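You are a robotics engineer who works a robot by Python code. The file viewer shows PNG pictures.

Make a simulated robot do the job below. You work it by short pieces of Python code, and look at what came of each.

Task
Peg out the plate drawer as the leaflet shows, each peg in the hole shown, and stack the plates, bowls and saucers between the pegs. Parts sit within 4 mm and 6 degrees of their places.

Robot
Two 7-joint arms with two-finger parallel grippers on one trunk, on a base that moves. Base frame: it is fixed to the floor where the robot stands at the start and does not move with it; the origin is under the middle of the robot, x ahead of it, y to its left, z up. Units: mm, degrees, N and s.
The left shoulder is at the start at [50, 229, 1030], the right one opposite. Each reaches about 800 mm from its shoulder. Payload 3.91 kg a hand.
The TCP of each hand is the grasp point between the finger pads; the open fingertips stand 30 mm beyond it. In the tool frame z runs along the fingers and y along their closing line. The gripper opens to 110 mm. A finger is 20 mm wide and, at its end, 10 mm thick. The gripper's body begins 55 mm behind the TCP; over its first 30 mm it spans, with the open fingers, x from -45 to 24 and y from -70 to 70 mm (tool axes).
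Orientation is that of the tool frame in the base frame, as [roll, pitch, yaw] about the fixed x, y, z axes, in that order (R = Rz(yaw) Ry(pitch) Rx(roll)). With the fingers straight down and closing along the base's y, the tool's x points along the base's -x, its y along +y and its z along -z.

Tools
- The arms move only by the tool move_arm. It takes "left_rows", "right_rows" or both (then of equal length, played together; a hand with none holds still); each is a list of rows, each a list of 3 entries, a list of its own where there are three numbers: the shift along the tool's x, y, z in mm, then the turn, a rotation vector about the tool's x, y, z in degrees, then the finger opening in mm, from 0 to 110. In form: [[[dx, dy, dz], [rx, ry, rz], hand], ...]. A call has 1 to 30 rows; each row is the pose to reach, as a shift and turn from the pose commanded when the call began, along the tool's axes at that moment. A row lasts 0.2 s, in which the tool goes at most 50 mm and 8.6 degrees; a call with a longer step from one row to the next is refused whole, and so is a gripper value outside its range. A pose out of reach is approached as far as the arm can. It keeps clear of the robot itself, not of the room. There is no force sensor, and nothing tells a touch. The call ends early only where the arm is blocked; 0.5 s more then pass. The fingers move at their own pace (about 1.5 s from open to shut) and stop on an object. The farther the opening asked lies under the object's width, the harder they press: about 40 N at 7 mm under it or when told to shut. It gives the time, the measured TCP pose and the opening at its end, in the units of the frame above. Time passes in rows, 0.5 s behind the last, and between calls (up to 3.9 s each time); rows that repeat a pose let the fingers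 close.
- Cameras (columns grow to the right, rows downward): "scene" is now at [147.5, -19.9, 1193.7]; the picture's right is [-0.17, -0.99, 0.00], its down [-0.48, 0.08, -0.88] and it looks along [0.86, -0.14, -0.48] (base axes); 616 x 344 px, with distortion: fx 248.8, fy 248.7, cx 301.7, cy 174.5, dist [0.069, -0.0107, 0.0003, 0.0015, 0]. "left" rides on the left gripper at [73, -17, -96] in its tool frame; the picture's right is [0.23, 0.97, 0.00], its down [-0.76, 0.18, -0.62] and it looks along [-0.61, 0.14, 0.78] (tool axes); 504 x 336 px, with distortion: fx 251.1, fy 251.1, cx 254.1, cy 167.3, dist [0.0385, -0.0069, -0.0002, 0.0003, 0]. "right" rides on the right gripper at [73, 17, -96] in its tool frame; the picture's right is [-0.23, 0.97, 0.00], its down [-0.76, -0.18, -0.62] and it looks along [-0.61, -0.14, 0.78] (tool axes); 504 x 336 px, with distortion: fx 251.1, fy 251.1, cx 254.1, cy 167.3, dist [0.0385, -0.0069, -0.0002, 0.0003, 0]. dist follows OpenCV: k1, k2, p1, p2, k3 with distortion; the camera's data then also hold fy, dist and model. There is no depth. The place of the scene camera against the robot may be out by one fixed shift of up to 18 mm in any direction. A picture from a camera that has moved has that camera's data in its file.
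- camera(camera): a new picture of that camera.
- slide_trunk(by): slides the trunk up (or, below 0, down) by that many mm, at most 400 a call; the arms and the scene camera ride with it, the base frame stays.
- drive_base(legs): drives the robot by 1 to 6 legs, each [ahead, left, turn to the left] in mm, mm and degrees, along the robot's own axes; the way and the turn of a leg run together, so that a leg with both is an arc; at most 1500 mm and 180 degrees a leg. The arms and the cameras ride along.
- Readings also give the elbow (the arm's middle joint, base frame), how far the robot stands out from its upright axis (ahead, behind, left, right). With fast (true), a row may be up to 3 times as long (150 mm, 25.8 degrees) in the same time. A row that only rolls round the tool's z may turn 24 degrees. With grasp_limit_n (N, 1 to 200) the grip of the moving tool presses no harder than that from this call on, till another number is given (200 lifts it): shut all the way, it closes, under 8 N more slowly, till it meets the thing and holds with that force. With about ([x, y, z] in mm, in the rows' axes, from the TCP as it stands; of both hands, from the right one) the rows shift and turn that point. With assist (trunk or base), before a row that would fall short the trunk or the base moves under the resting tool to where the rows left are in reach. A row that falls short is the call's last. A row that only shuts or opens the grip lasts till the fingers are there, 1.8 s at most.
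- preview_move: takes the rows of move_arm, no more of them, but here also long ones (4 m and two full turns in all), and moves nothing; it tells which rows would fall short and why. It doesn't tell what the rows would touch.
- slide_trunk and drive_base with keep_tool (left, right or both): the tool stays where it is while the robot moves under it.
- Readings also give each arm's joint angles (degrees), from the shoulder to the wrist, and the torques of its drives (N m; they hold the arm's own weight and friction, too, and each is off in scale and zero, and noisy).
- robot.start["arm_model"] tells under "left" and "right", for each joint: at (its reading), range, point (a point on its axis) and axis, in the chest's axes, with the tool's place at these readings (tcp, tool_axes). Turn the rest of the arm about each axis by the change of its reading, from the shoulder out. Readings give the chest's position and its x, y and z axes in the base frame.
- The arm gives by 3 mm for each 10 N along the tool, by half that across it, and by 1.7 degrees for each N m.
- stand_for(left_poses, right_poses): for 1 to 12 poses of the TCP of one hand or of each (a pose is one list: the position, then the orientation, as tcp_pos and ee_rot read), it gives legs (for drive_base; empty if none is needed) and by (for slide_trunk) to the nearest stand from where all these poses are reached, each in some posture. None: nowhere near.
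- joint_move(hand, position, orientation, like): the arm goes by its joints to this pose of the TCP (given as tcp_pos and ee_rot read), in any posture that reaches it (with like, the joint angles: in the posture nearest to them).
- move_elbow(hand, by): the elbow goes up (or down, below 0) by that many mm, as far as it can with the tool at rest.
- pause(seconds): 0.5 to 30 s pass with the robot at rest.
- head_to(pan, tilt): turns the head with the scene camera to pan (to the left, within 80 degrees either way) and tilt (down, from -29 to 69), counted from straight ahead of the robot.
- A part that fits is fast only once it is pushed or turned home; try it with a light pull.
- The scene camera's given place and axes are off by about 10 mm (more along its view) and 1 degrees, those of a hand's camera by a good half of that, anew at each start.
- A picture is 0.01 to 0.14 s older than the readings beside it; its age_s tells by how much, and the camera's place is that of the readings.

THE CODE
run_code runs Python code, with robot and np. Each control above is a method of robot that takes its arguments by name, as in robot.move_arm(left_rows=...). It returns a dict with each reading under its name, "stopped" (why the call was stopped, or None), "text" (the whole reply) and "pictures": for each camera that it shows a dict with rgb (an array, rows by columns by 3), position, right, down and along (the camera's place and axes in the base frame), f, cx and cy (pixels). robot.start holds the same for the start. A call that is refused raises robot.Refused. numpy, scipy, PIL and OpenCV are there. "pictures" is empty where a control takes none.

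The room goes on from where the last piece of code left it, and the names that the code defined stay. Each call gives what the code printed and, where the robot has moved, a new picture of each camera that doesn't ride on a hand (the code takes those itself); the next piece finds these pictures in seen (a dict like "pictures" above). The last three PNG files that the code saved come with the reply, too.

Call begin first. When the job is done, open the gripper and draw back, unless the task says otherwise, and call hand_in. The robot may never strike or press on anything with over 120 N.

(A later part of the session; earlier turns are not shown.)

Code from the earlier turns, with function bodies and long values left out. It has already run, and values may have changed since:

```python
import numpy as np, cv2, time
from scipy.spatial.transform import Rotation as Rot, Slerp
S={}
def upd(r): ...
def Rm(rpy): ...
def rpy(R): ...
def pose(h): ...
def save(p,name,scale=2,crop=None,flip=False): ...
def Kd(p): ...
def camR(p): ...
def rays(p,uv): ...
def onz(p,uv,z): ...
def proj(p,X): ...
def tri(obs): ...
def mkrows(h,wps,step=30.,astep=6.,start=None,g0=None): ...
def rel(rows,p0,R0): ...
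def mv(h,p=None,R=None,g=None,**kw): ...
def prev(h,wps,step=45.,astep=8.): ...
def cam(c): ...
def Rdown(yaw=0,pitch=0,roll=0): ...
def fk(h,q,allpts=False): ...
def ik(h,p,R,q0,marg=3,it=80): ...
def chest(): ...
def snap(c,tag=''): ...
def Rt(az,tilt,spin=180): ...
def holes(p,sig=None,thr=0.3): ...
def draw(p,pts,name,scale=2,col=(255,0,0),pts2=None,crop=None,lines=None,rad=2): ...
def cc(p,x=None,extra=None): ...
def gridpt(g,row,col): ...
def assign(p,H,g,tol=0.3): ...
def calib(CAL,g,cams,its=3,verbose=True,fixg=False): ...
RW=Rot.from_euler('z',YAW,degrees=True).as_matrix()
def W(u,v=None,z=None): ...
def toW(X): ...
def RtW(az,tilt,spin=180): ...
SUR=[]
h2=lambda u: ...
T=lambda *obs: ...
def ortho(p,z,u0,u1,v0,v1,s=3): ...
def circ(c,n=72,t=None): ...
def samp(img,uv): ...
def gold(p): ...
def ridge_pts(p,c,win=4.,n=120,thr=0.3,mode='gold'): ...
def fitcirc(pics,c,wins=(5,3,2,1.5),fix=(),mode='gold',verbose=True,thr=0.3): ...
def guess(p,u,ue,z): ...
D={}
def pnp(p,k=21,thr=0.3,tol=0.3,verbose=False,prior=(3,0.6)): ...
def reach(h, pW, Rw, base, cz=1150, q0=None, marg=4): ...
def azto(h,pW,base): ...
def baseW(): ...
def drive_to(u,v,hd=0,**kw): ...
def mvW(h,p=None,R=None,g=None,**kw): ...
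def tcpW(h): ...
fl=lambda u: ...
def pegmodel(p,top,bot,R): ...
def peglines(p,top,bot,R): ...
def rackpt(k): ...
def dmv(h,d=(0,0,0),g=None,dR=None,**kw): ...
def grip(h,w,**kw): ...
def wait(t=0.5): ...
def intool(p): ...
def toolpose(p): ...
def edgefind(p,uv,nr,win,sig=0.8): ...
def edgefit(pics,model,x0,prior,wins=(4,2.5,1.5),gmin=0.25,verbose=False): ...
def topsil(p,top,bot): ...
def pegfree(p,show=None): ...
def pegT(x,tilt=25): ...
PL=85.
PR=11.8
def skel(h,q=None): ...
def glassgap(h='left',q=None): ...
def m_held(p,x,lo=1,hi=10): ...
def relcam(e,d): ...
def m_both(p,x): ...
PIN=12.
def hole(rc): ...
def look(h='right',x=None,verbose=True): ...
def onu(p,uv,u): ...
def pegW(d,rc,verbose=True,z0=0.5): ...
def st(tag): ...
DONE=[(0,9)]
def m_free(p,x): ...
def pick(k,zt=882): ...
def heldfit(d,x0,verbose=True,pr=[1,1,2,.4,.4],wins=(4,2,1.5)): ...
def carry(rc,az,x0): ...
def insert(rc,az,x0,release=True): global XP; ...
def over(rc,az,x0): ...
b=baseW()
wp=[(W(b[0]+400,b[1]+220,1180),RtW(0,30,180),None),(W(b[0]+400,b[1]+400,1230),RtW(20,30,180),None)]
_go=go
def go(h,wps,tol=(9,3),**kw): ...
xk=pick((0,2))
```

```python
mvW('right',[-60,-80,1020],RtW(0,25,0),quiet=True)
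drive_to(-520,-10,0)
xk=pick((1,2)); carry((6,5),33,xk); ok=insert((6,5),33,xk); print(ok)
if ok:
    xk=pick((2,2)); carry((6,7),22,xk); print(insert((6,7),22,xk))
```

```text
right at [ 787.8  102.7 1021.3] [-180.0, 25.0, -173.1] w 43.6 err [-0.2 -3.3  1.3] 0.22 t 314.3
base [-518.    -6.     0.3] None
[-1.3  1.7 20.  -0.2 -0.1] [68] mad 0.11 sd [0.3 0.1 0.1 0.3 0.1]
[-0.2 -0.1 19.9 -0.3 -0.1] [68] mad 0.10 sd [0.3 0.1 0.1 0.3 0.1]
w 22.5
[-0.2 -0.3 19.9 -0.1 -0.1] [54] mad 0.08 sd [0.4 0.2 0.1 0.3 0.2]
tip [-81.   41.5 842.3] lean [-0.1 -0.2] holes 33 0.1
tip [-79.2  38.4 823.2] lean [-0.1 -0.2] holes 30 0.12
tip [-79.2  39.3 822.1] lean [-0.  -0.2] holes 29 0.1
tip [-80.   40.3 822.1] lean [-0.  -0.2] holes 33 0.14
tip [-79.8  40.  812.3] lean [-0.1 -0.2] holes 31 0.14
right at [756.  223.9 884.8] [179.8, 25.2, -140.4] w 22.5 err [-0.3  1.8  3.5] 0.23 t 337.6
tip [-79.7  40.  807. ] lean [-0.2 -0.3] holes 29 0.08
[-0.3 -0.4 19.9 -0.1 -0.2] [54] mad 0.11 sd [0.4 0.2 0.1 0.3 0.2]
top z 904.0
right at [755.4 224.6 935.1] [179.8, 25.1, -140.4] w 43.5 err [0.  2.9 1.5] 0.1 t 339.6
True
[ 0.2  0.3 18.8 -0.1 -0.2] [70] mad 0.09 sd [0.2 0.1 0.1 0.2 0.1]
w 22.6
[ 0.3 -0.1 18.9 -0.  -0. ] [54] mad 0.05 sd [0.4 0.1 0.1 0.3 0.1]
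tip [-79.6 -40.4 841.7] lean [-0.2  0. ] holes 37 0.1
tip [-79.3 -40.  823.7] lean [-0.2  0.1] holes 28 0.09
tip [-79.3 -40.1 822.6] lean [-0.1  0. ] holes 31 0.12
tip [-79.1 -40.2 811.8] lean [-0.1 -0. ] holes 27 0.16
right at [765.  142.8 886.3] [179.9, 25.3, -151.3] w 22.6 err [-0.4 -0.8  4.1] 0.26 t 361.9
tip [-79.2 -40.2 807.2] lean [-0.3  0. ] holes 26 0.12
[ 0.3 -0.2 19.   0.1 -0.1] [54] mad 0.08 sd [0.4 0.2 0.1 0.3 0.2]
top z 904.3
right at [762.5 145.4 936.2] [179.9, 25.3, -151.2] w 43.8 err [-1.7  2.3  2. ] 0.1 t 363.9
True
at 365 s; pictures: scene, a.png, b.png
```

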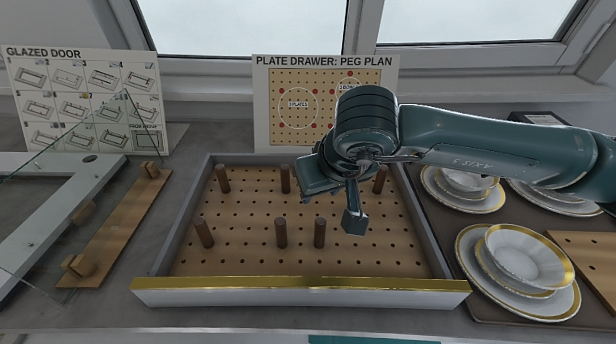

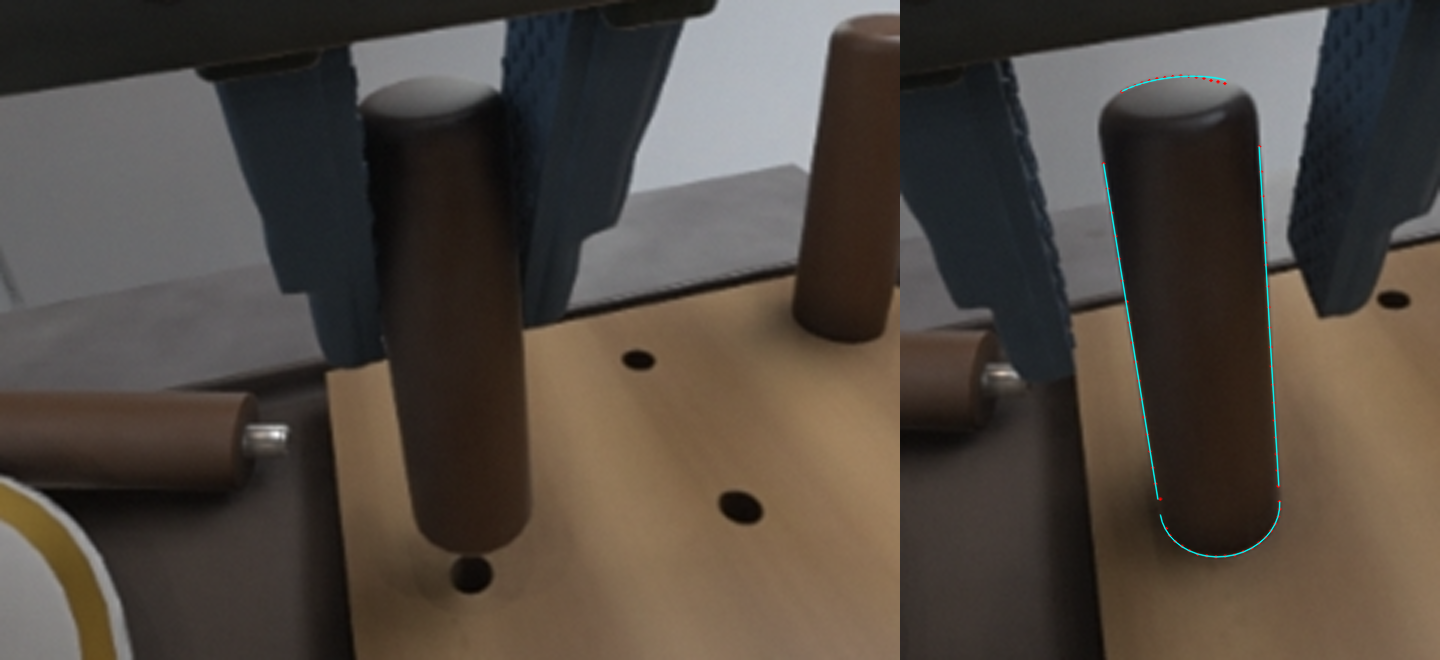

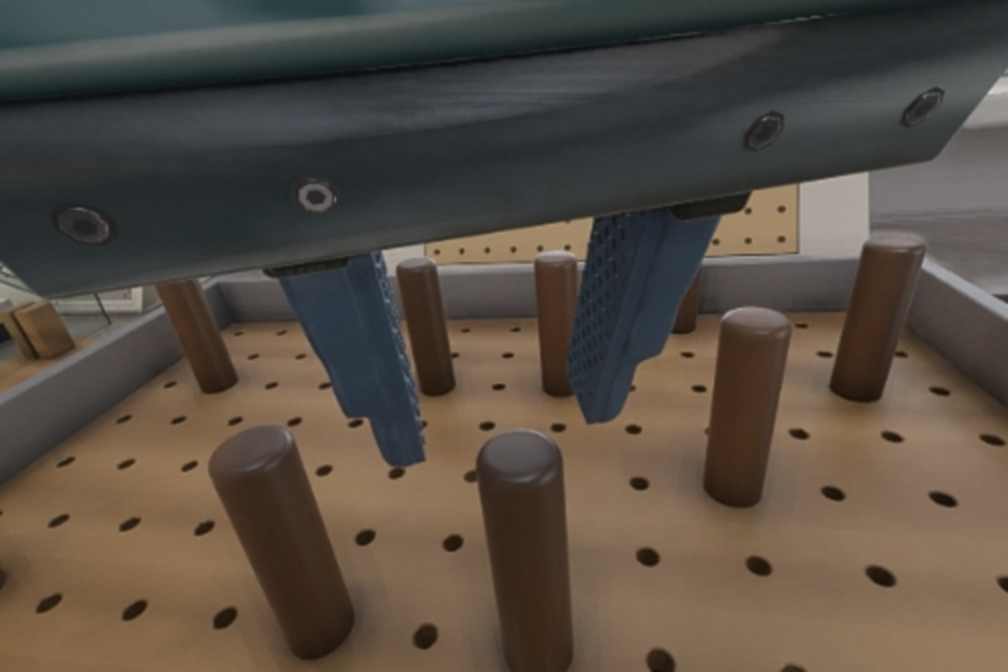

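```python
xk=pick((0,3))
go('right',[(W(-120,-380,1020),RtW(-45,25,0),None),(W(-60,-200,1020),RtW(0,25,0),None)],astep=7,quiet=True)
drive_to(-590,30,0)
mvW('right',[-40,-130,1020],RtW(3,25,0),quiet=True)
XP0=heldfit(snap('right'),[xk[0],0,xk[2],0,0])
Hh=hole((8,9))
mvW('right',[Hh[0]+3,Hh[1],1020],RtW(3,25,0),quiet=True)
mvW('right',[Hh[0]+2,Hh[1],985],RtW(3,25,0),quiet=True)
d,tip,axW=look('right',XP0); save(d,'b.png',2,flip=True); print(S['right_joint angles'])
```

```text
right at [ 743.  -543.1  980.2] [-180.0, 25.4, 96.5] w 43.8 err [-2.1 -0.7  5.2] 0.44 t 370.3
[-1.1  2.7 21.  -0.3 -0.2] [63] mad 0.11 sd [0.4 0.1 0.1 0.3 0.1]
[-1.   0.9 20.8 -0.4 -0.2] [64] mad 0.10 sd [0.4 0.1 0.1 0.3 0.1]
[-0.3 -0.  20.8 -0.6 -0.1] [62] mad 0.08 sd [0.3 0.1 0.1 0.3 0.1]
w 22.7
base [-587.    33.4   -0.2] None
right at [ 810.1   59.  1018.1] [180.0, 24.9, -170.3] w 22.7 err [-3.6  0.3 -1.9] 0.1 t 382.9
[ 0.3  0.1 20.6 -0.3  0.4] [54] mad 0.13 sd [0.6 0.2 0.2 0.4 0.2]
right at [ 699.9   55.3 1018.3] [179.9, 25.0, -170.4] w 22.7 err [ 3.5  0.3 -1.7] 0.1 t 384.2
tip [-159.9 -119.4  909.2] lean [-0.5  0.5] holes 38 0.09
[69.1, 45.4, -70.5, 127.0, -123.4, 94.7, -108.6]
at 385 s; pictures: scene, a.png, b.png
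```

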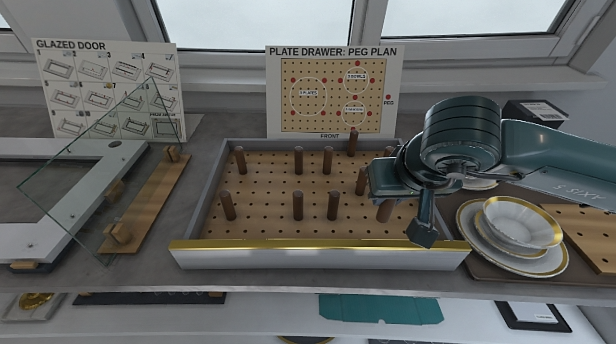

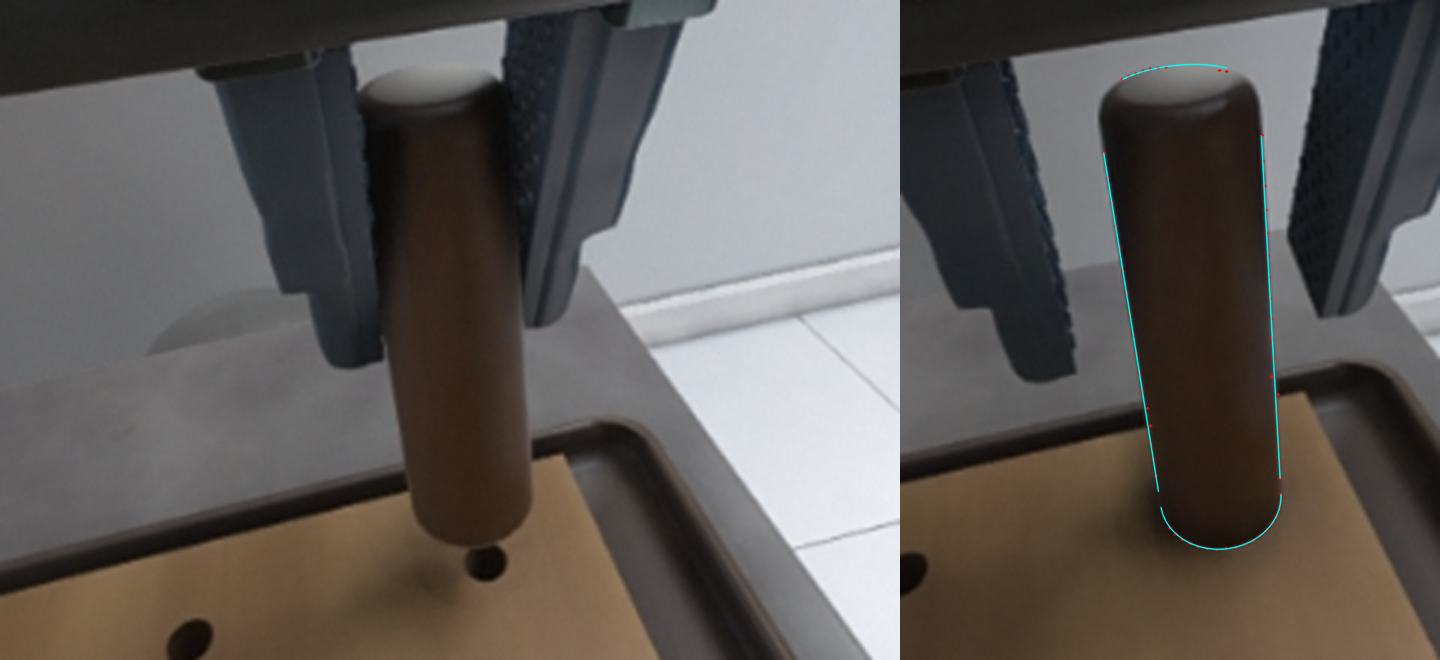

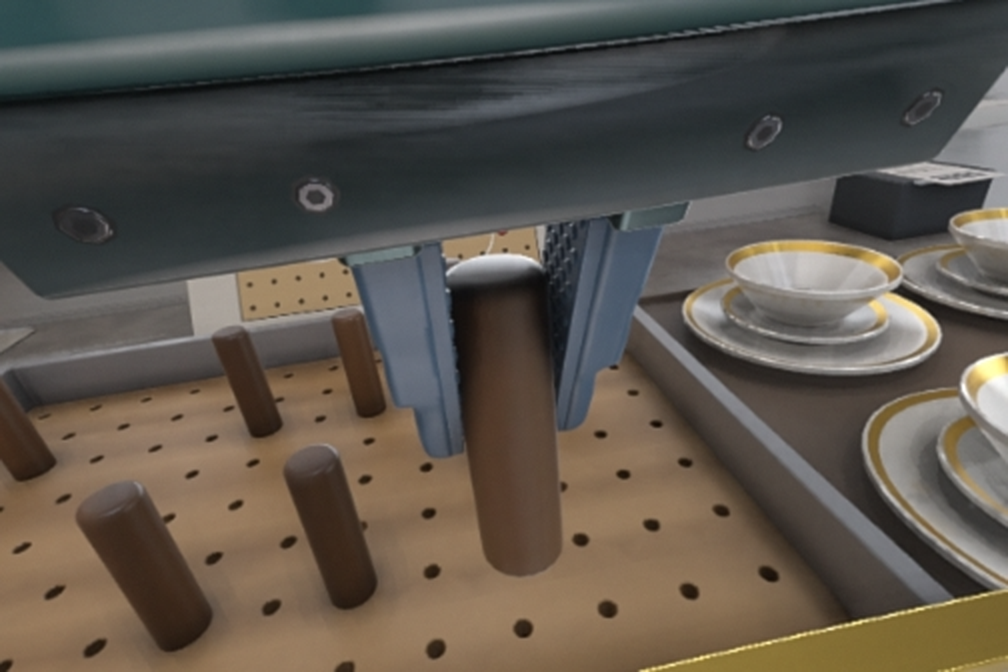

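```python
XP=heldfit(d,[xk[0],0,xk[2],0,0])
def insert2(rc,az,XP,dz0=4):
    Hh=hole(rc); fw=np.array([np.cos(np.radians(az)),np.sin(np.radians(az)),0]); aim=Hh+0.7*fw
    d,tip,axW=look('right',XP)
    assert np.linalg.norm((tip-aim)[:2])<8 and d.get('nh',0)>=6
    dmv('right',aim+[0,0,dz0]-tip,step=10,quiet=True); d,tip,axW=look('right',XP)
    for it in range(4):
        assert d.get('nh',0)>=6
        if np.linalg.norm((tip-aim)[:2])<0.9 and tip[2]-aim[2]<4.5: break
        dmv('right',0.7*(aim+[0,0,2.5]-tip),step=10,quiet=True); d,tip,axW=look('right',XP)
    for tr in range(3):
        dmv('right',(aim-tip)*[0.6,0.6,1]+[0,0,-6],step=1.5,quiet=True); d,tip,axW=look('right',XP)
        if tip[2]<Hh[2]-3.5: break
        print('not in; lift and retry')
        dmv('right',(aim-tip)*[0.6,0.6,0]+[0,0,7],step=3,quiet=True); d,tip,axW=look('right',XP)
    else:
        print('FAILED'); return False
    dmv('right',[0,0,Hh[2]-PIN-tip[2]-3.5],step=2,quiet=True); d,tip,axW=look('right',XP)
    save(d,'b.png',2,flip=True); return True
d,tip,axW=look('right',XP)
dmv('right',Hh+[1.5,0,25]-tip,step=15,quiet=True)
print(insert2((8,9),3,XP))
```

```text
[ 0.7 -0.1 20.8  0.  -0. ] [54] mad 0.09 sd [0.4 0.1 0.1 0.3 0.2]
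tip [-160.  -119.1  909.4] lean [-0.1  0.1] holes 38 0.1
tip [-157.5 -120.8  843.6] lean [-0.1  0.1] holes 23 0.1
tip [-159.4 -119.2  823.5] lean [-0.   0.1] holes 15 0.08
tip [-159.1 -120.5  821.7] lean [-0.1  0.1] holes 14 0.12
tip [-159.1 -120.   812.3] lean [-0.   0.1] holes 13 0.08
tip [-158.8 -120.   806.9] lean [-0.1  0.1] holes 12 0.12
True
at 391 s; pictures: scene, b.png
```

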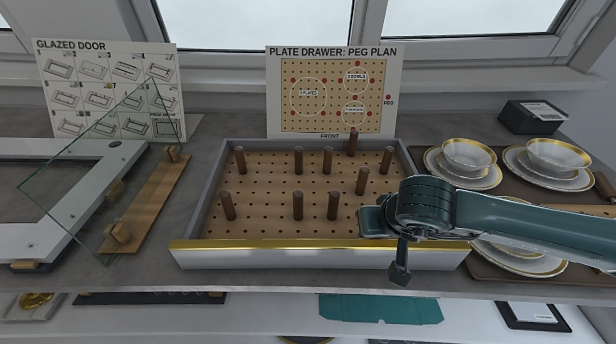

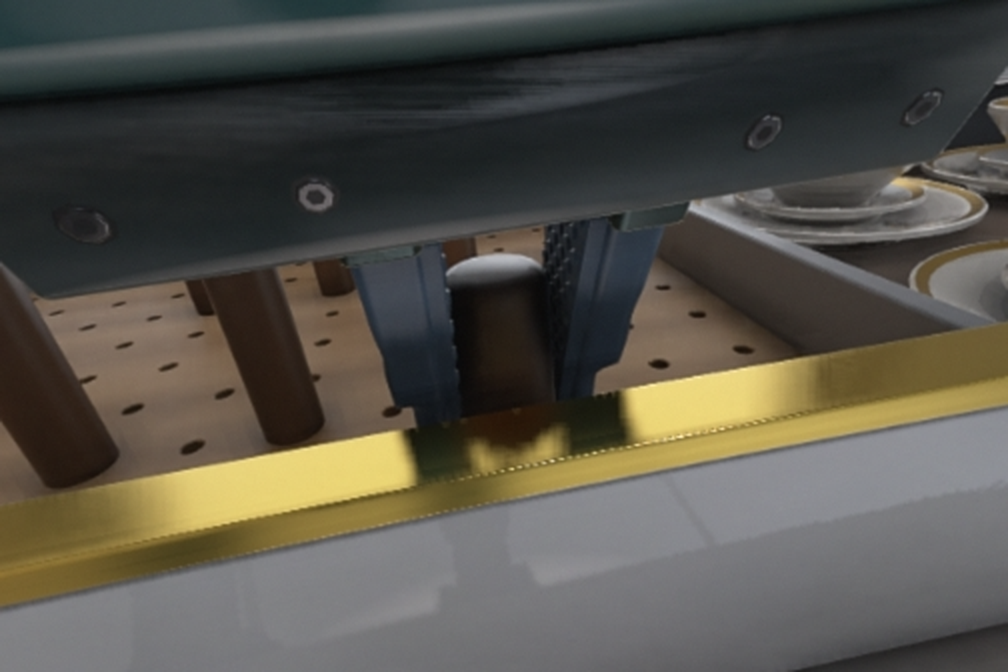

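```python
upd(robot.move_arm(right_rows=rel([(pose('right')[0]+[0,0,2.5],pose('right')[1],10)],*pose('right'))))
grip('right',38); dmv('right',[3,0,50],quiet=True); dmv('right',[20,0,90],quiet=True); DONE.append((8,9))
d=pnp(cc(snap('right')),31,prior=(2,.15))
go('right',[(W(-110,-250,1050),RtW(0,25,90),110),(W(-110,-330,1050),RtW(0,25,180),110)],astep=8)
drive_to(-590,-330,0); drive_to(-522,-330,0)
LY=[]
for P,R in [([20,-735,960],RtW(-10,35,180)),([0,-700,930],RtW(-30,45,180)),([30,-790,930],RtW(-10,15,200))]:
    mvW('right',P,R); LY.append(cc(snap('right'))); print(S['right_joint angles'])
for n,p in zip('abc',LY): save(p,n+'.png',2)
```

```text
right at [ 767.5 -147.2 1052.4] [-179.9, -25.1, 6.4] w 110.0 err [0.  0.9 2.4] 0.27 t 399.7
base [-587.1 -337.2   -0.3] None
base [-526.5 -328.9    0.2] None
right at [ 943.1 -536.2  959.7] [-179.9, -35.0, -3.5] w 110.0 err [-0.6 -1.  -0.3] 0.15 t 406.2
[41.3, 64.2, -38.7, 100.3, -129.1, 70.3, 38.2]
right at [ 921.2 -503.7  930. ] [-179.7, -45.3, -23.6] w 110.0 err [ 1.4 -0.9  0. ] 0.37 t 407.4
[34.9, 57.6, -42.1, 110.3, -157.7, 80.3, 70.8]
right at [ 959.5 -587.8  931.6] [-174.7, -13.7, -23.9] w 110.0 err [-0.5  0.9  1.6] 0.39 t 409.1
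[50.3, 53.9, -36.6, 74.0, -121.1, 87.2, 36.6]
at 409 s; pictures: scene, a.png, b.png, c.png
```

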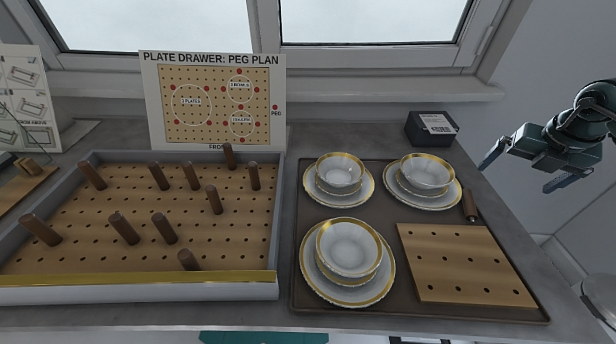

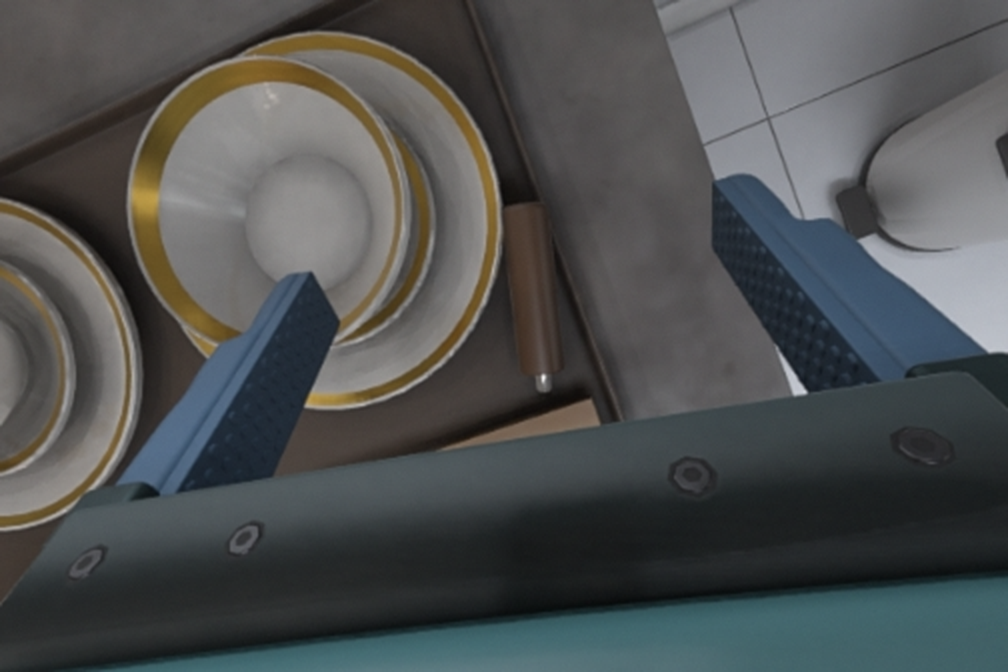

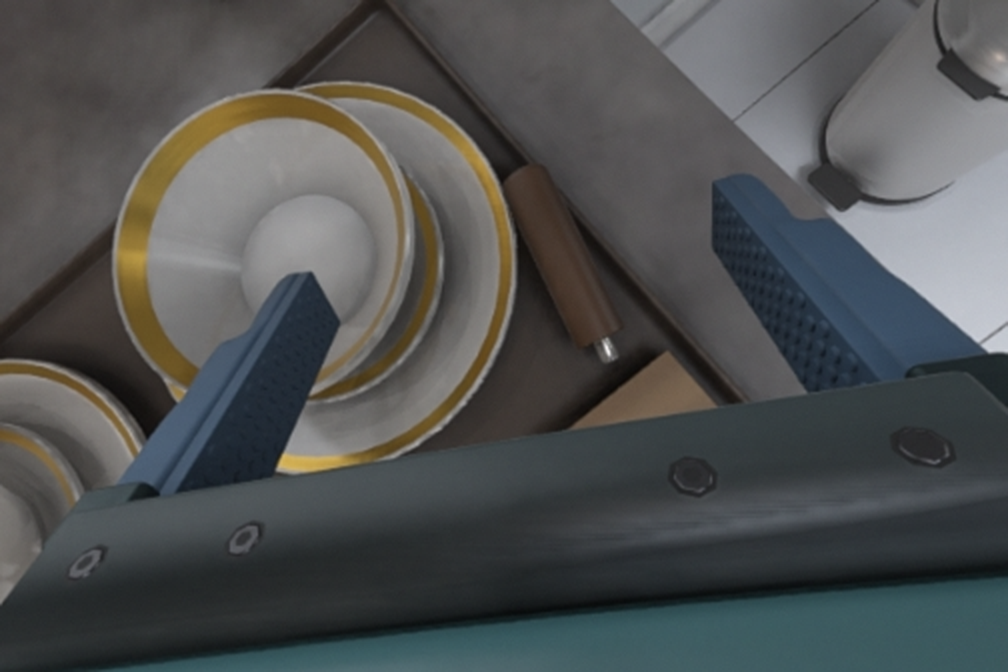

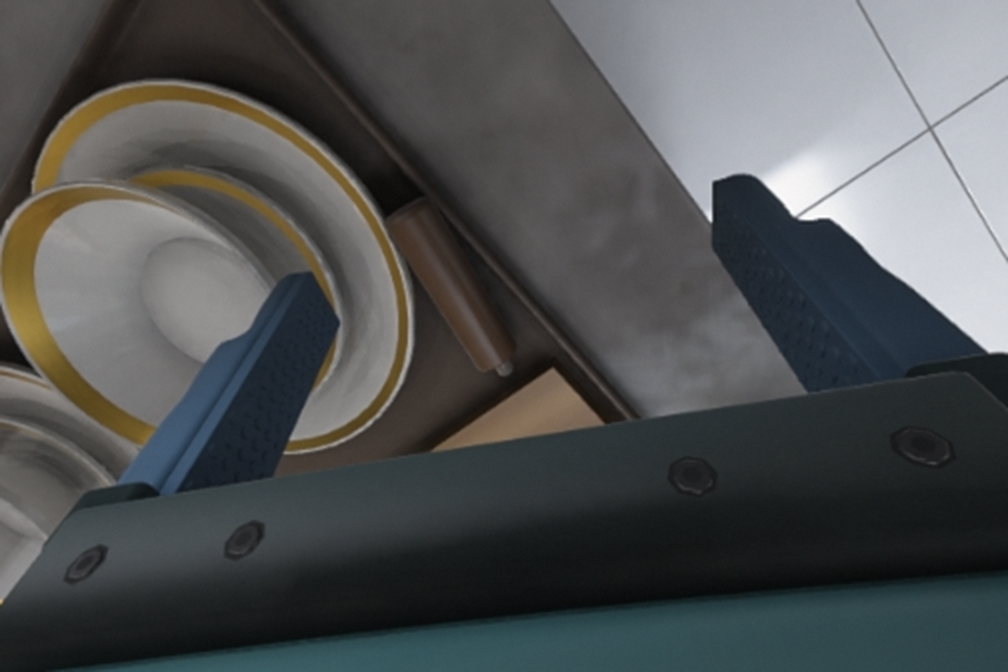

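```python
print(skel('right').round())
print('pin tip',T((LY[0],(544,391)),(LY[1],(611,359)),(LY[2],(506,372))))
print('top end',T((LY[0],(523,205)),(LY[1],(520,172)),(LY[2],(406,210))))
def lying(x):
    a=np.radians(x[3]);e=np.radians(x[4]); ax=np.array([np.cos(a)*np.cos(e),np.sin(a)*np.cos(e),np.sin(e)]); return W(x[:3]+ax*PL),W(x[:3])
def m_ly(p,x):
    top,bot=lying(x); L=pegmodel(p,top,bot,PR); return [L[0][1:-2],L[1][1:-2],L[2]]
xl,info=edgefit(LY+[SUR[3]],m_ly,[-9,-725,815,-16,0],[3,3,3,3,2],wins=(5,3,1.5),verbose=True)
top,bot=lying(xl); print(toW(top),toW(bot))
print('rack corner',T((LY[0],(590,399)),(LY[1],(667,352)),(LY[2],(553,367))))
# tray rim crest line
for p,uvs in ((LY[0],[(495,95),(585,322),(612,400)]),(LY[1],[(450,75),(640,283),(720,375)]),(LY[2],[(330,85),(545,322),(615,398)])):
    for z in (806,812): print(z,toW(onz(p,[h2(u) for u in uvs],z)).round(1).tolist())
pl_=fitcirc(LY,D['pBR']); 
ims=[draw(p,pts,None,4,lines=[proj(p,l) for l in m_ly(p,xl)],crop=(190+dx,70,310+dx,220),rad=1) for p,pts,dx in zip(LY,info['pts'],(20,40,-10))]
save(np.hstack(ims),'a.png',1)
save(np.hstack([ortho(LY[0],815,-60,120,-790,-670,4),ortho(LY[2],815,-60,120,-790,-670,4)]),'b.png',1)
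```

```text
[[-473. -557. 1174.]
 [-314. -800. 1064.]
 [ -18. -782. 1113.]
 [  29. -789.  929.]]
pin tip (array([ -20.2, -721.2,  815.6]), array([0.9, 1. , 0.2]))
top end (array([  71. , -746.2,  825.4]), array([0.9, 1.8, 1.6]))
[  -9.9 -722.8  814.8  -15.2    4.6] [47, 40, 37, 45] mad 0.56 sd [0.1 0.1 0.3 0.2 0.6]
[  71.8 -745.   821.7] [ -10.  -722.8  814.8]
rack corner (array([ -33.1, -741.9,  814.4]), array([1.1, 0.9, 0.5]))
806 [[134.1, -753.4, 806.0], [5.4, -754.9, 806.0], [-38.6, -753.3, 806.0]]
812 [[131.5, -753.5, 812.0], [5.6, -754.9, 812.0], [-37.4, -753.3, 812.0]]
806 [[147.1, -755.2, 806.0], [-1.1, -754.6, 806.0], [-55.8, -752.7, 806.0]]
812 [[142.7, -754.0, 812.0], [-1.7, -753.5, 812.0], [-55.1, -751.6, 812.0]]
806 [[129.3, -753.0, 806.0], [-14.5, -751.8, 806.0], [-71.4, -751.7, 806.0]]
812 [[127.3, -755.1, 812.0], [-12.7, -754.0, 812.0], [-68.2, -753.8, 812.0]]
[ 101.9 -642.6  824.7   91.5] n [56, 70, 75] mad 0.27
at 409 s; pictures: a.png, b.png
```

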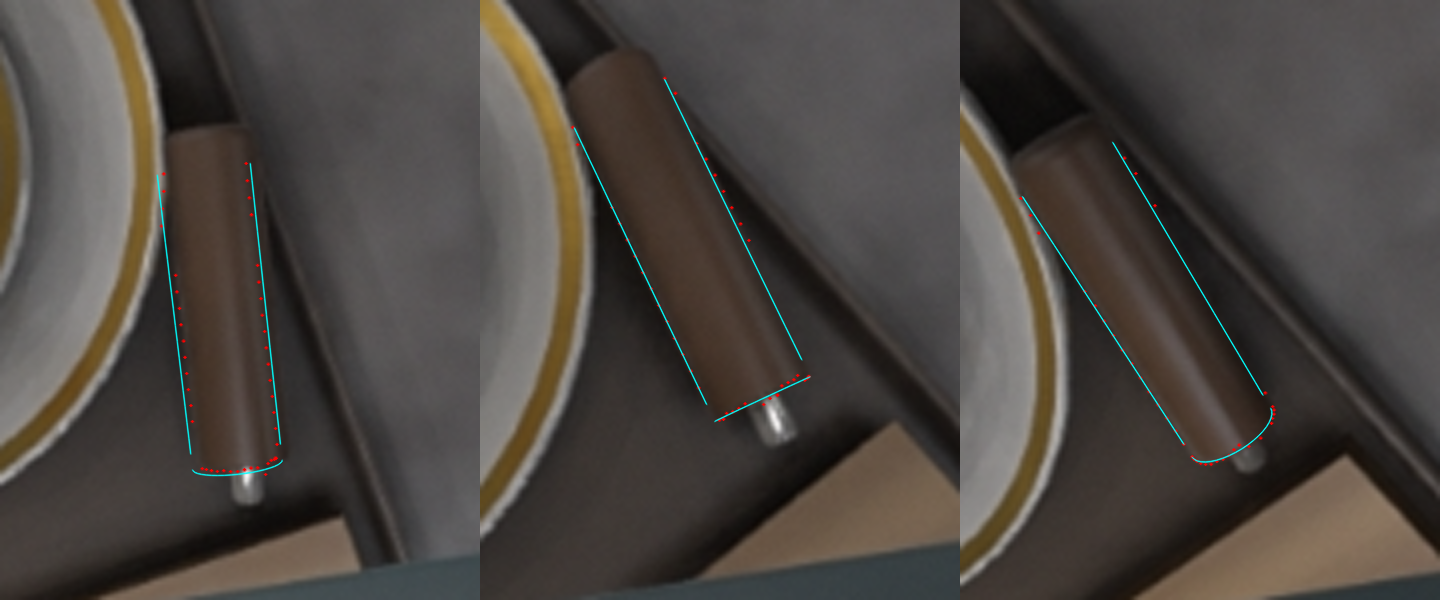

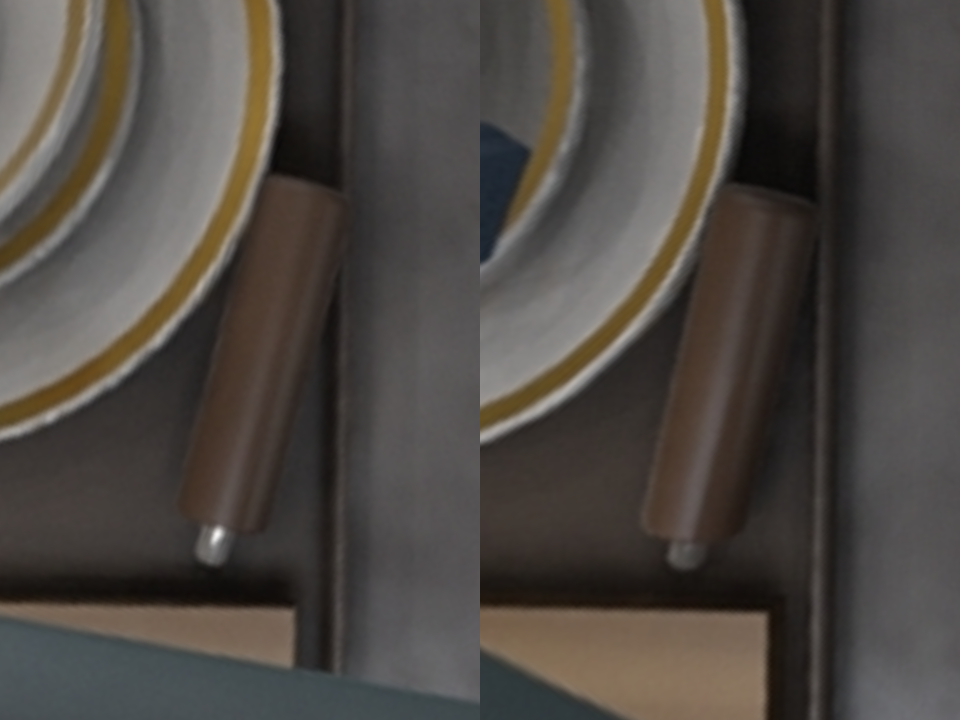

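```python
axl=(toW(top)-toW(bot))/PL; GP=toW(bot)+axl*14; GP[2]=815.5; print(GP)
RL=RtW(-15,0,0)
go('right',[(W(-20,-740,990),RtW(-15,10,180),60),(W(-20,-740,990),RtW(-15,5,90),60),(W(GP[0],GP[1],960),RL,33)],astep=8)
mvW('right',[GP[0],GP[1],880],RL,33)
mvW('right',[GP[0],GP[1],866],RL,33)
f1=cc(snap('right')); print(S['right_joint angles'],skel('right').round())
xl2,info=edgefit([f1],m_ly,xl,[2,2,.5,1,1],wins=(5,3,1.5),verbose=True)
t,R=toolpose(f1); print('peg in tool',[(R.T@(q-t)).round(1) for q in lying(xl2)])
save(draw(f1,info['pts'][0],None,2,lines=[proj(f1,l) for l in m_ly(f1,xl2)],rad=1),'a.png',1,flip=True)
```

```text
[   3.5 -726.5  815.5]
right at [ 927.7 -529.3  958.4] [-179.8, 0.1, 171.9] w 33.0 err [ 1.4 -0.6 -1.6] 0.31 t 415.1
right at [ 925.9 -526.9  880.6] [-179.8, 0.1, 171.7] w 33.0 err [-0.4  1.8  0.6] 0.22 t 416.1
right at [ 925.8 -529.1  865.8] [179.7, -0.1, 171.8] w 33.0 err [-0.5 -0.4 -0.2] 0.34 t 416.7
[58.2, 51.3, -59.8, 70.9, -109.3, 87.6, -150.0] [[-473. -557. 1174.]
 [-291. -787. 1074.]
 [   3. -728. 1055.]
 [   3. -727.  865.]]
[ -11.3 -724.   815.2  -14.8    5.4] [54] mad 0.15 sd [0.3 0.1 0.6 0.1 0.8]
peg in tool [array([-73.1,   0.7,  41.3]), array([11.5,  0.4, 49.3])]
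at 417 s; pictures: scene, a.png
```

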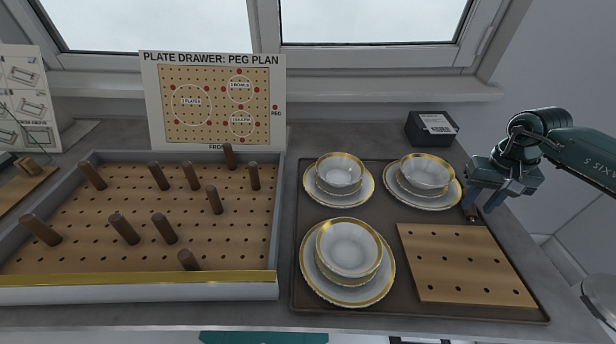

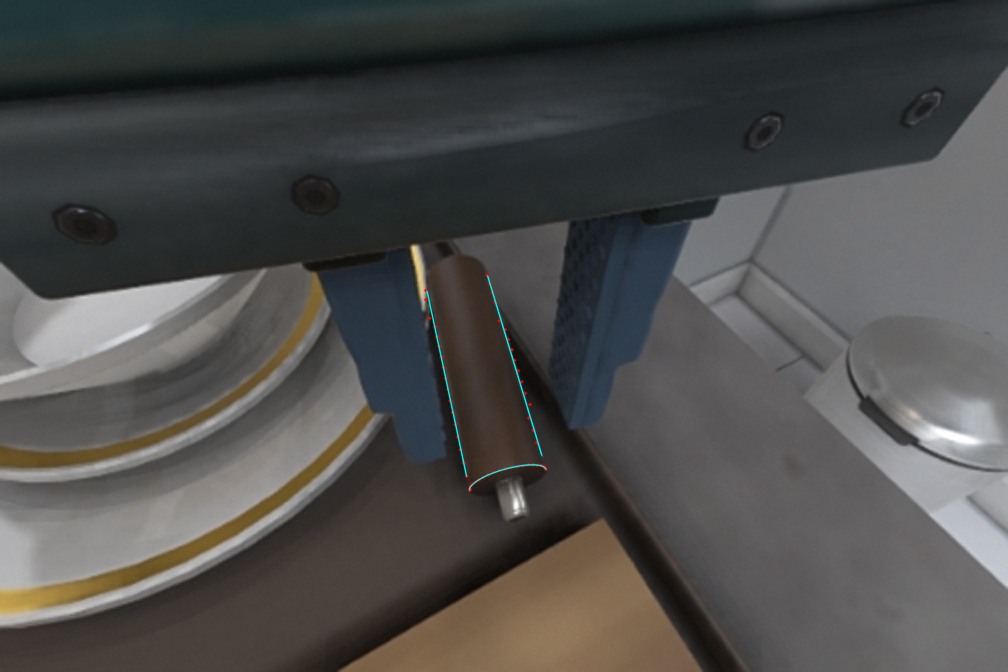

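```python
def tmv(h,d,rv=(0,0,0),g=None,**kw):
    p,R=pose(h); return mv(h,p+R@np.array(d,float),R@Rot.from_rotvec(np.radians(rv)).as_matrix(),g,**kw)
tmv('right',[-1.5,0.4,23],step=6)
f2=cc(snap('right'))
xl3,info=edgefit([f2],m_ly,xl2,[2,2,1,1,1],wins=(5,3,1.5),verbose=True)
t,R=toolpose(f2); pin_=[(R.T@(q-t)).round(1) for q in lying(xl3)]; print('peg in tool',pin_,toW(t))
save(draw(f2,info['pts'][0],None,2,lines=[proj(f2,l) for l in m_ly(f2,xl3)],rad=1),'a.png',1,flip=True)
```

```text
right at [ 926.5 -529.8  844.9] [179.8, 0.0, 171.7] w 33.0 err [-0.8 -1.   2.1] 0.17 t 417.8
[ -11.6 -722.2  817.2  -14.7    5.2] [48] mad 0.23 sd [0.5 0.2 0.8 0.2 0.9]
peg in tool [array([-71. ,   1.4,  18. ]), array([13.7,  0.9, 25.7])] [   1.4 -726.7  843. ]
at 418 s; pictures: scene, a.png
```

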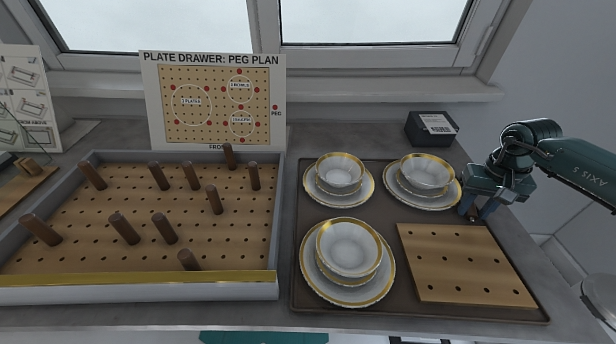

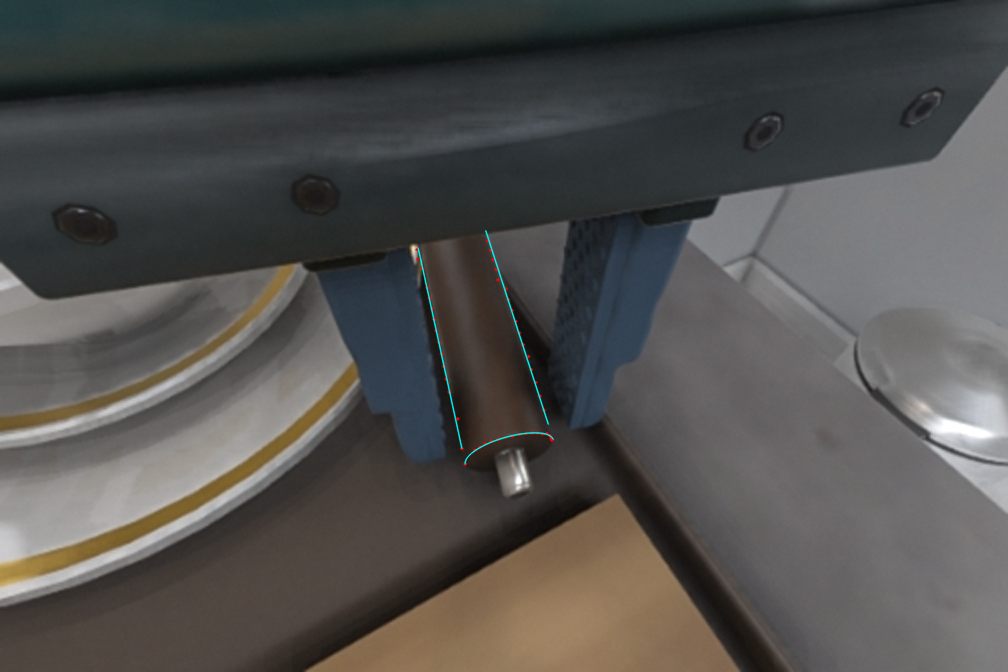

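```python
tmv('right',[0,0.8,2],step=6)
print(grip('right',10))
p,R=pose('right')
go('right',[(p+RW@[-5,0.5,2],R,None),(p+RW@[-7,-3,9],R,None),(p+RW@[-7,-4,25],R,None)],step=3)
f3=cc(snap('right')); save(f3,'a.png',2,flip=True)
dmv('right',[0,0,70])
f4=snap('right'); save(f4,'b.png',2,flip=True)
```

```text
right at [ 926.6 -529.6  844.7] [-179.9, 0.0, 171.4] w 33.0 err [-0.  -0.6  1.8] 0.42 t 418.3
22.6
right at [ 921.1 -534.2  866.1] [-179.9, 0.0, 171.5] w 22.5 err [ 0.5  4.7 -3.1] 0.61 t 421.4
right at [ 919.3 -532.7  936.8] [-179.9, -0.1, 171.5] w 22.5 err [-1.8  1.5  0.7] 0.1 t 422.4
at 422 s; pictures: scene, a.png, b.png
```

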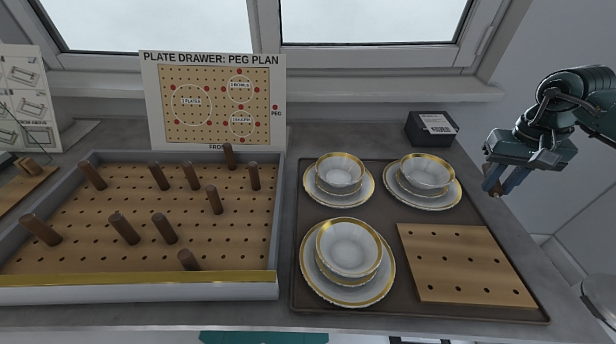

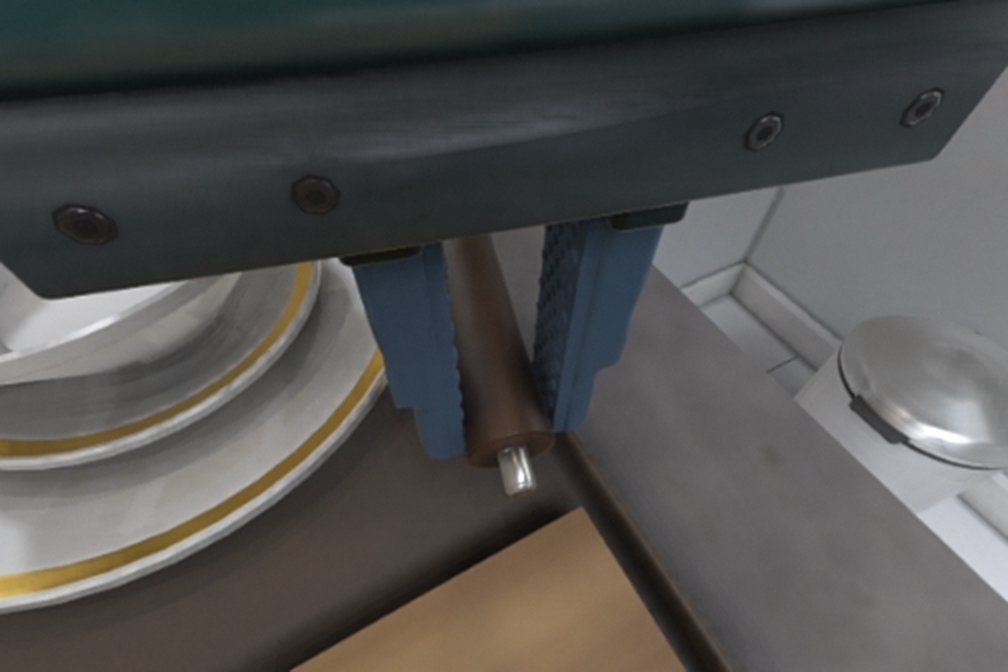

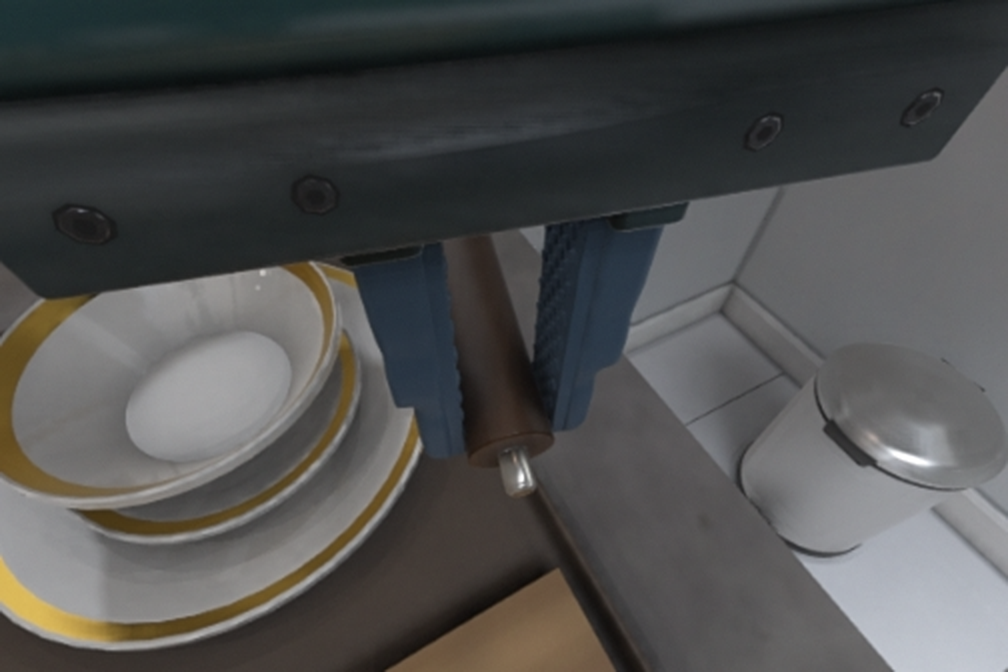

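```python
def lyT(x):
    e=np.radians(x[3]); a=np.radians(x[4]); ax=np.array([-np.cos(e)*np.cos(a),np.sin(a),-np.sin(e)*np.cos(a)]); return x[:3]+ax*PL,x[:3]
def m_lyT(p,x):
    top,bot=lyT(x); L=pegmodel(p,top,bot,PR); return [L[0][8:13],L[1][8:13],L[2]]
ft=intool(f4); xh,info=edgefit([ft],m_lyT,[14,0,25,5,0],[2,.5,2,2,.3],wins=(4,2,1.5),verbose=True)
go('right',[(W(-100,-680,980),RtW(-15,0,0),None),(W(-100,-660,980),RtW(-15,0,90),None),(W(-100,-650,960),RtW(-15,0,180),None)],astep=8)
drive_to(-600,-300,0)
AZ=-15; fwd=np.array([np.cos(np.radians(AZ)),np.sin(np.radians(AZ)),0])
RQ=RtW(AZ,xh[3],180); print(RW.T@RQ@(lyT(xh)[0]-lyT(xh)[1])/PL)
mvW('right',[-95,-655,875],RQ)
print(prev('right',[(W(-160,-638,840),RtW(AZ,65,180),None)]),S['right_joint angles'],skel('right').round())
f5=cc(snap('right')); save(f5,'a.png',2)
```

```text
[13.8  0.3 26.3  5.3 -0.1] [26] mad 0.14 sd [0.9 0.3 1.5 1.3 0.2]
right at [ 815.8 -466.8  959.2] [-179.8, -0.1, -8.4] w 22.5 err [ 1.2 -2.1 -0.8] 0.24 t 428.5
base [-598.8 -301.1   -0.2] None
[-1.   0.3 -0. ]
right at [ 822.5 -469.8  873. ] [179.9, -5.1, -8.4] w 22.5 err [ 2.3 -0.7 -2. ] 0.27 t 431.3
right hand would fall short: row 6, 7, 8 (row 6: joint 5 at its end (1 is at the shoulder); short by 8.0 mm and 7.0 degrees; another posture of the arm reaches the last pose; with assist the robot looks for a place from which the rows are in reach) [49.6, 52.4, -51.1, 86.9, -117.0, 89.3, 40.6] [[-551. -529. 1176.]
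 [-389. -765. 1055.]
 [-111. -652. 1064.]
 [ -94. -657.  875.]]
at 431 s; pictures: scene, a.png
```

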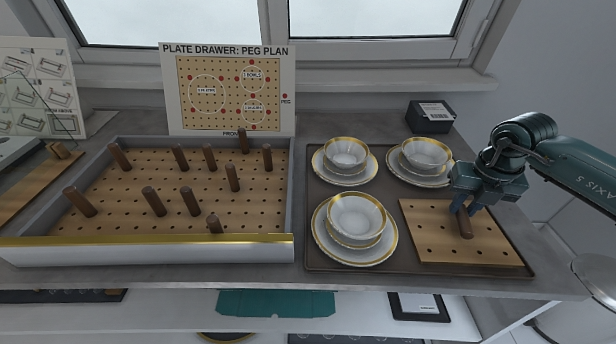

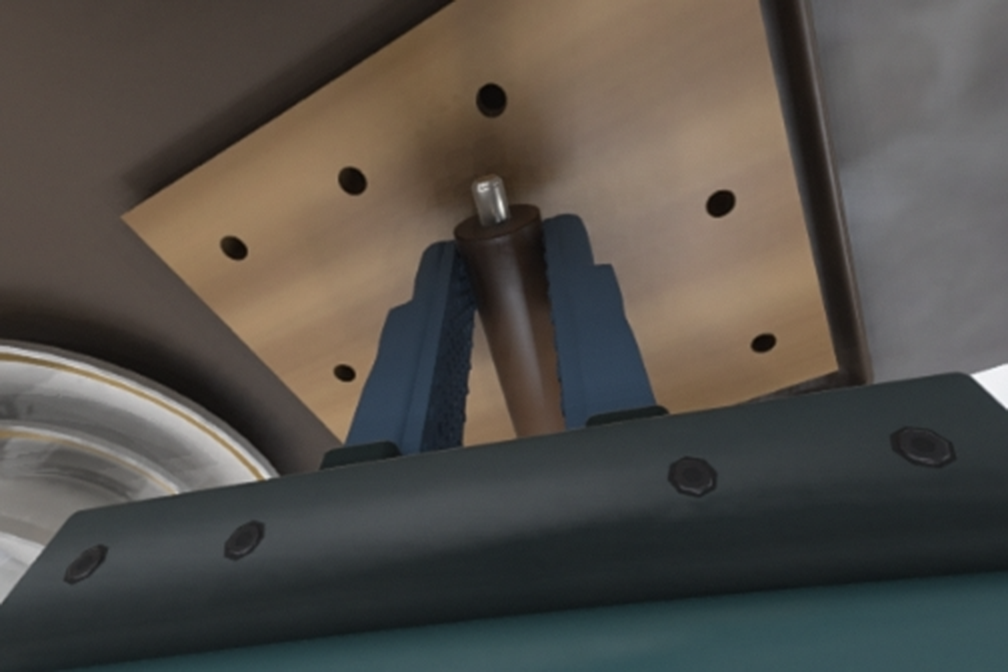

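```python
r=upd(robot.move_elbow(hand='right',by=110)); print(S['right_joint angles'],skel('right').round())
for az in (-15,0,15,30):
    f=np.array([np.cos(np.radians(az)),np.sin(np.radians(az)),0])
    P=np.array([-95,-655,855])
    print(az,prev('right',[(W(P),RtW(az,5,180),None),(W(P-f*66-[0,0,15]),RtW(az,65,180),None)])[:200])
```

```text
[82.6, 57.7, -98.9, 87.4, -97.3, 71.0, 46.7] [[-551. -529. 1170.]
 [-371. -781. 1144.]
 [-111. -652. 1064.]
 [ -95. -656.  874.]]
-15 right hand would fall short: row 7, 8, 9 (row 7: joint 5 at its end (1 is at the shoulder); short by 8.0 mm and 7.0 degrees; another posture of the arm reaches the last pose; with assist the robot loo
0 every row is in reach
15 every row is in reach
30 every row is in reach
at 433 s; pictures: scene
```

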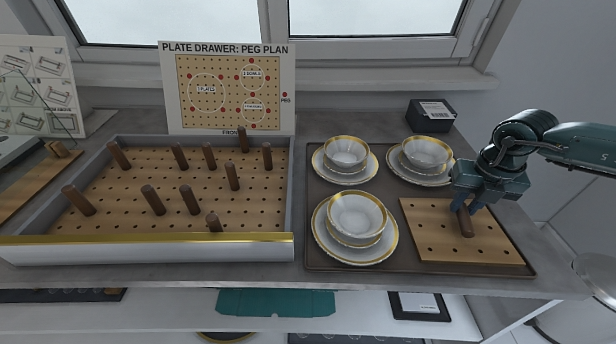

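```python
AZ=10; fwd=np.array([np.cos(np.radians(AZ)),np.sin(np.radians(AZ)),0])
RQ=RtW(AZ,xh[3],180); P0=np.array([-95,-640,852.])
mvW('right',P0+[0,0,12],RQ)
f=cc(snap('right')); t=toW(toolpose(f)[0]); t=(t+tcpW('right'))/2
dmv('right',[0,0,851-t[2]],step=3)
f=cc(snap('right')); print(toW(toolpose(f)[0]),tcpW('right'),S['right_joint torques'])
dmv('right',[0,0,-1.5],step=3); f=cc(snap('right')); print(toW(toolpose(f)[0]),tcpW('right'),S['right_joint torques'])
print(grip('right',29)); f6=cc(snap('right')); save(f6,'a.png',2); print(toW(toolpose(f6)[0]),tcpW('right'))
```

```text
right at [ 819.2 -454.5  864.2] [179.9, -5.4, 16.6] w 22.5 err [ 0.8 -0.3  0.2] 0.15 t 434.5
right at [ 817.9 -453.2  855.9] [179.8, -5.8, 16.7] w 22.5 err [-1.3  1.3  4.5] 0.42 t 435.8
[ -96.3 -639.8  854.6] [ -95.4 -638.9  855.9] [9.58, -0.51, 4.13, -0.08, -0.12, -0.44, 0.05]
right at [ 817.9 -453.1  855.9] [179.8, -5.9, 16.7] w 22.5 err [0.  0.1 1.5] 0.1 t 436.1
[ -96.3 -639.7  854.6] [ -95.4 -638.8  855.9] [9.65, 0.49, 3.49, 0.64, 0.17, -0.11, 0.07]
29.2
[ -96.1 -640.6  850.4] [ -97.2 -640.4  850.3]
at 437 s; pictures: scene, a.png
```

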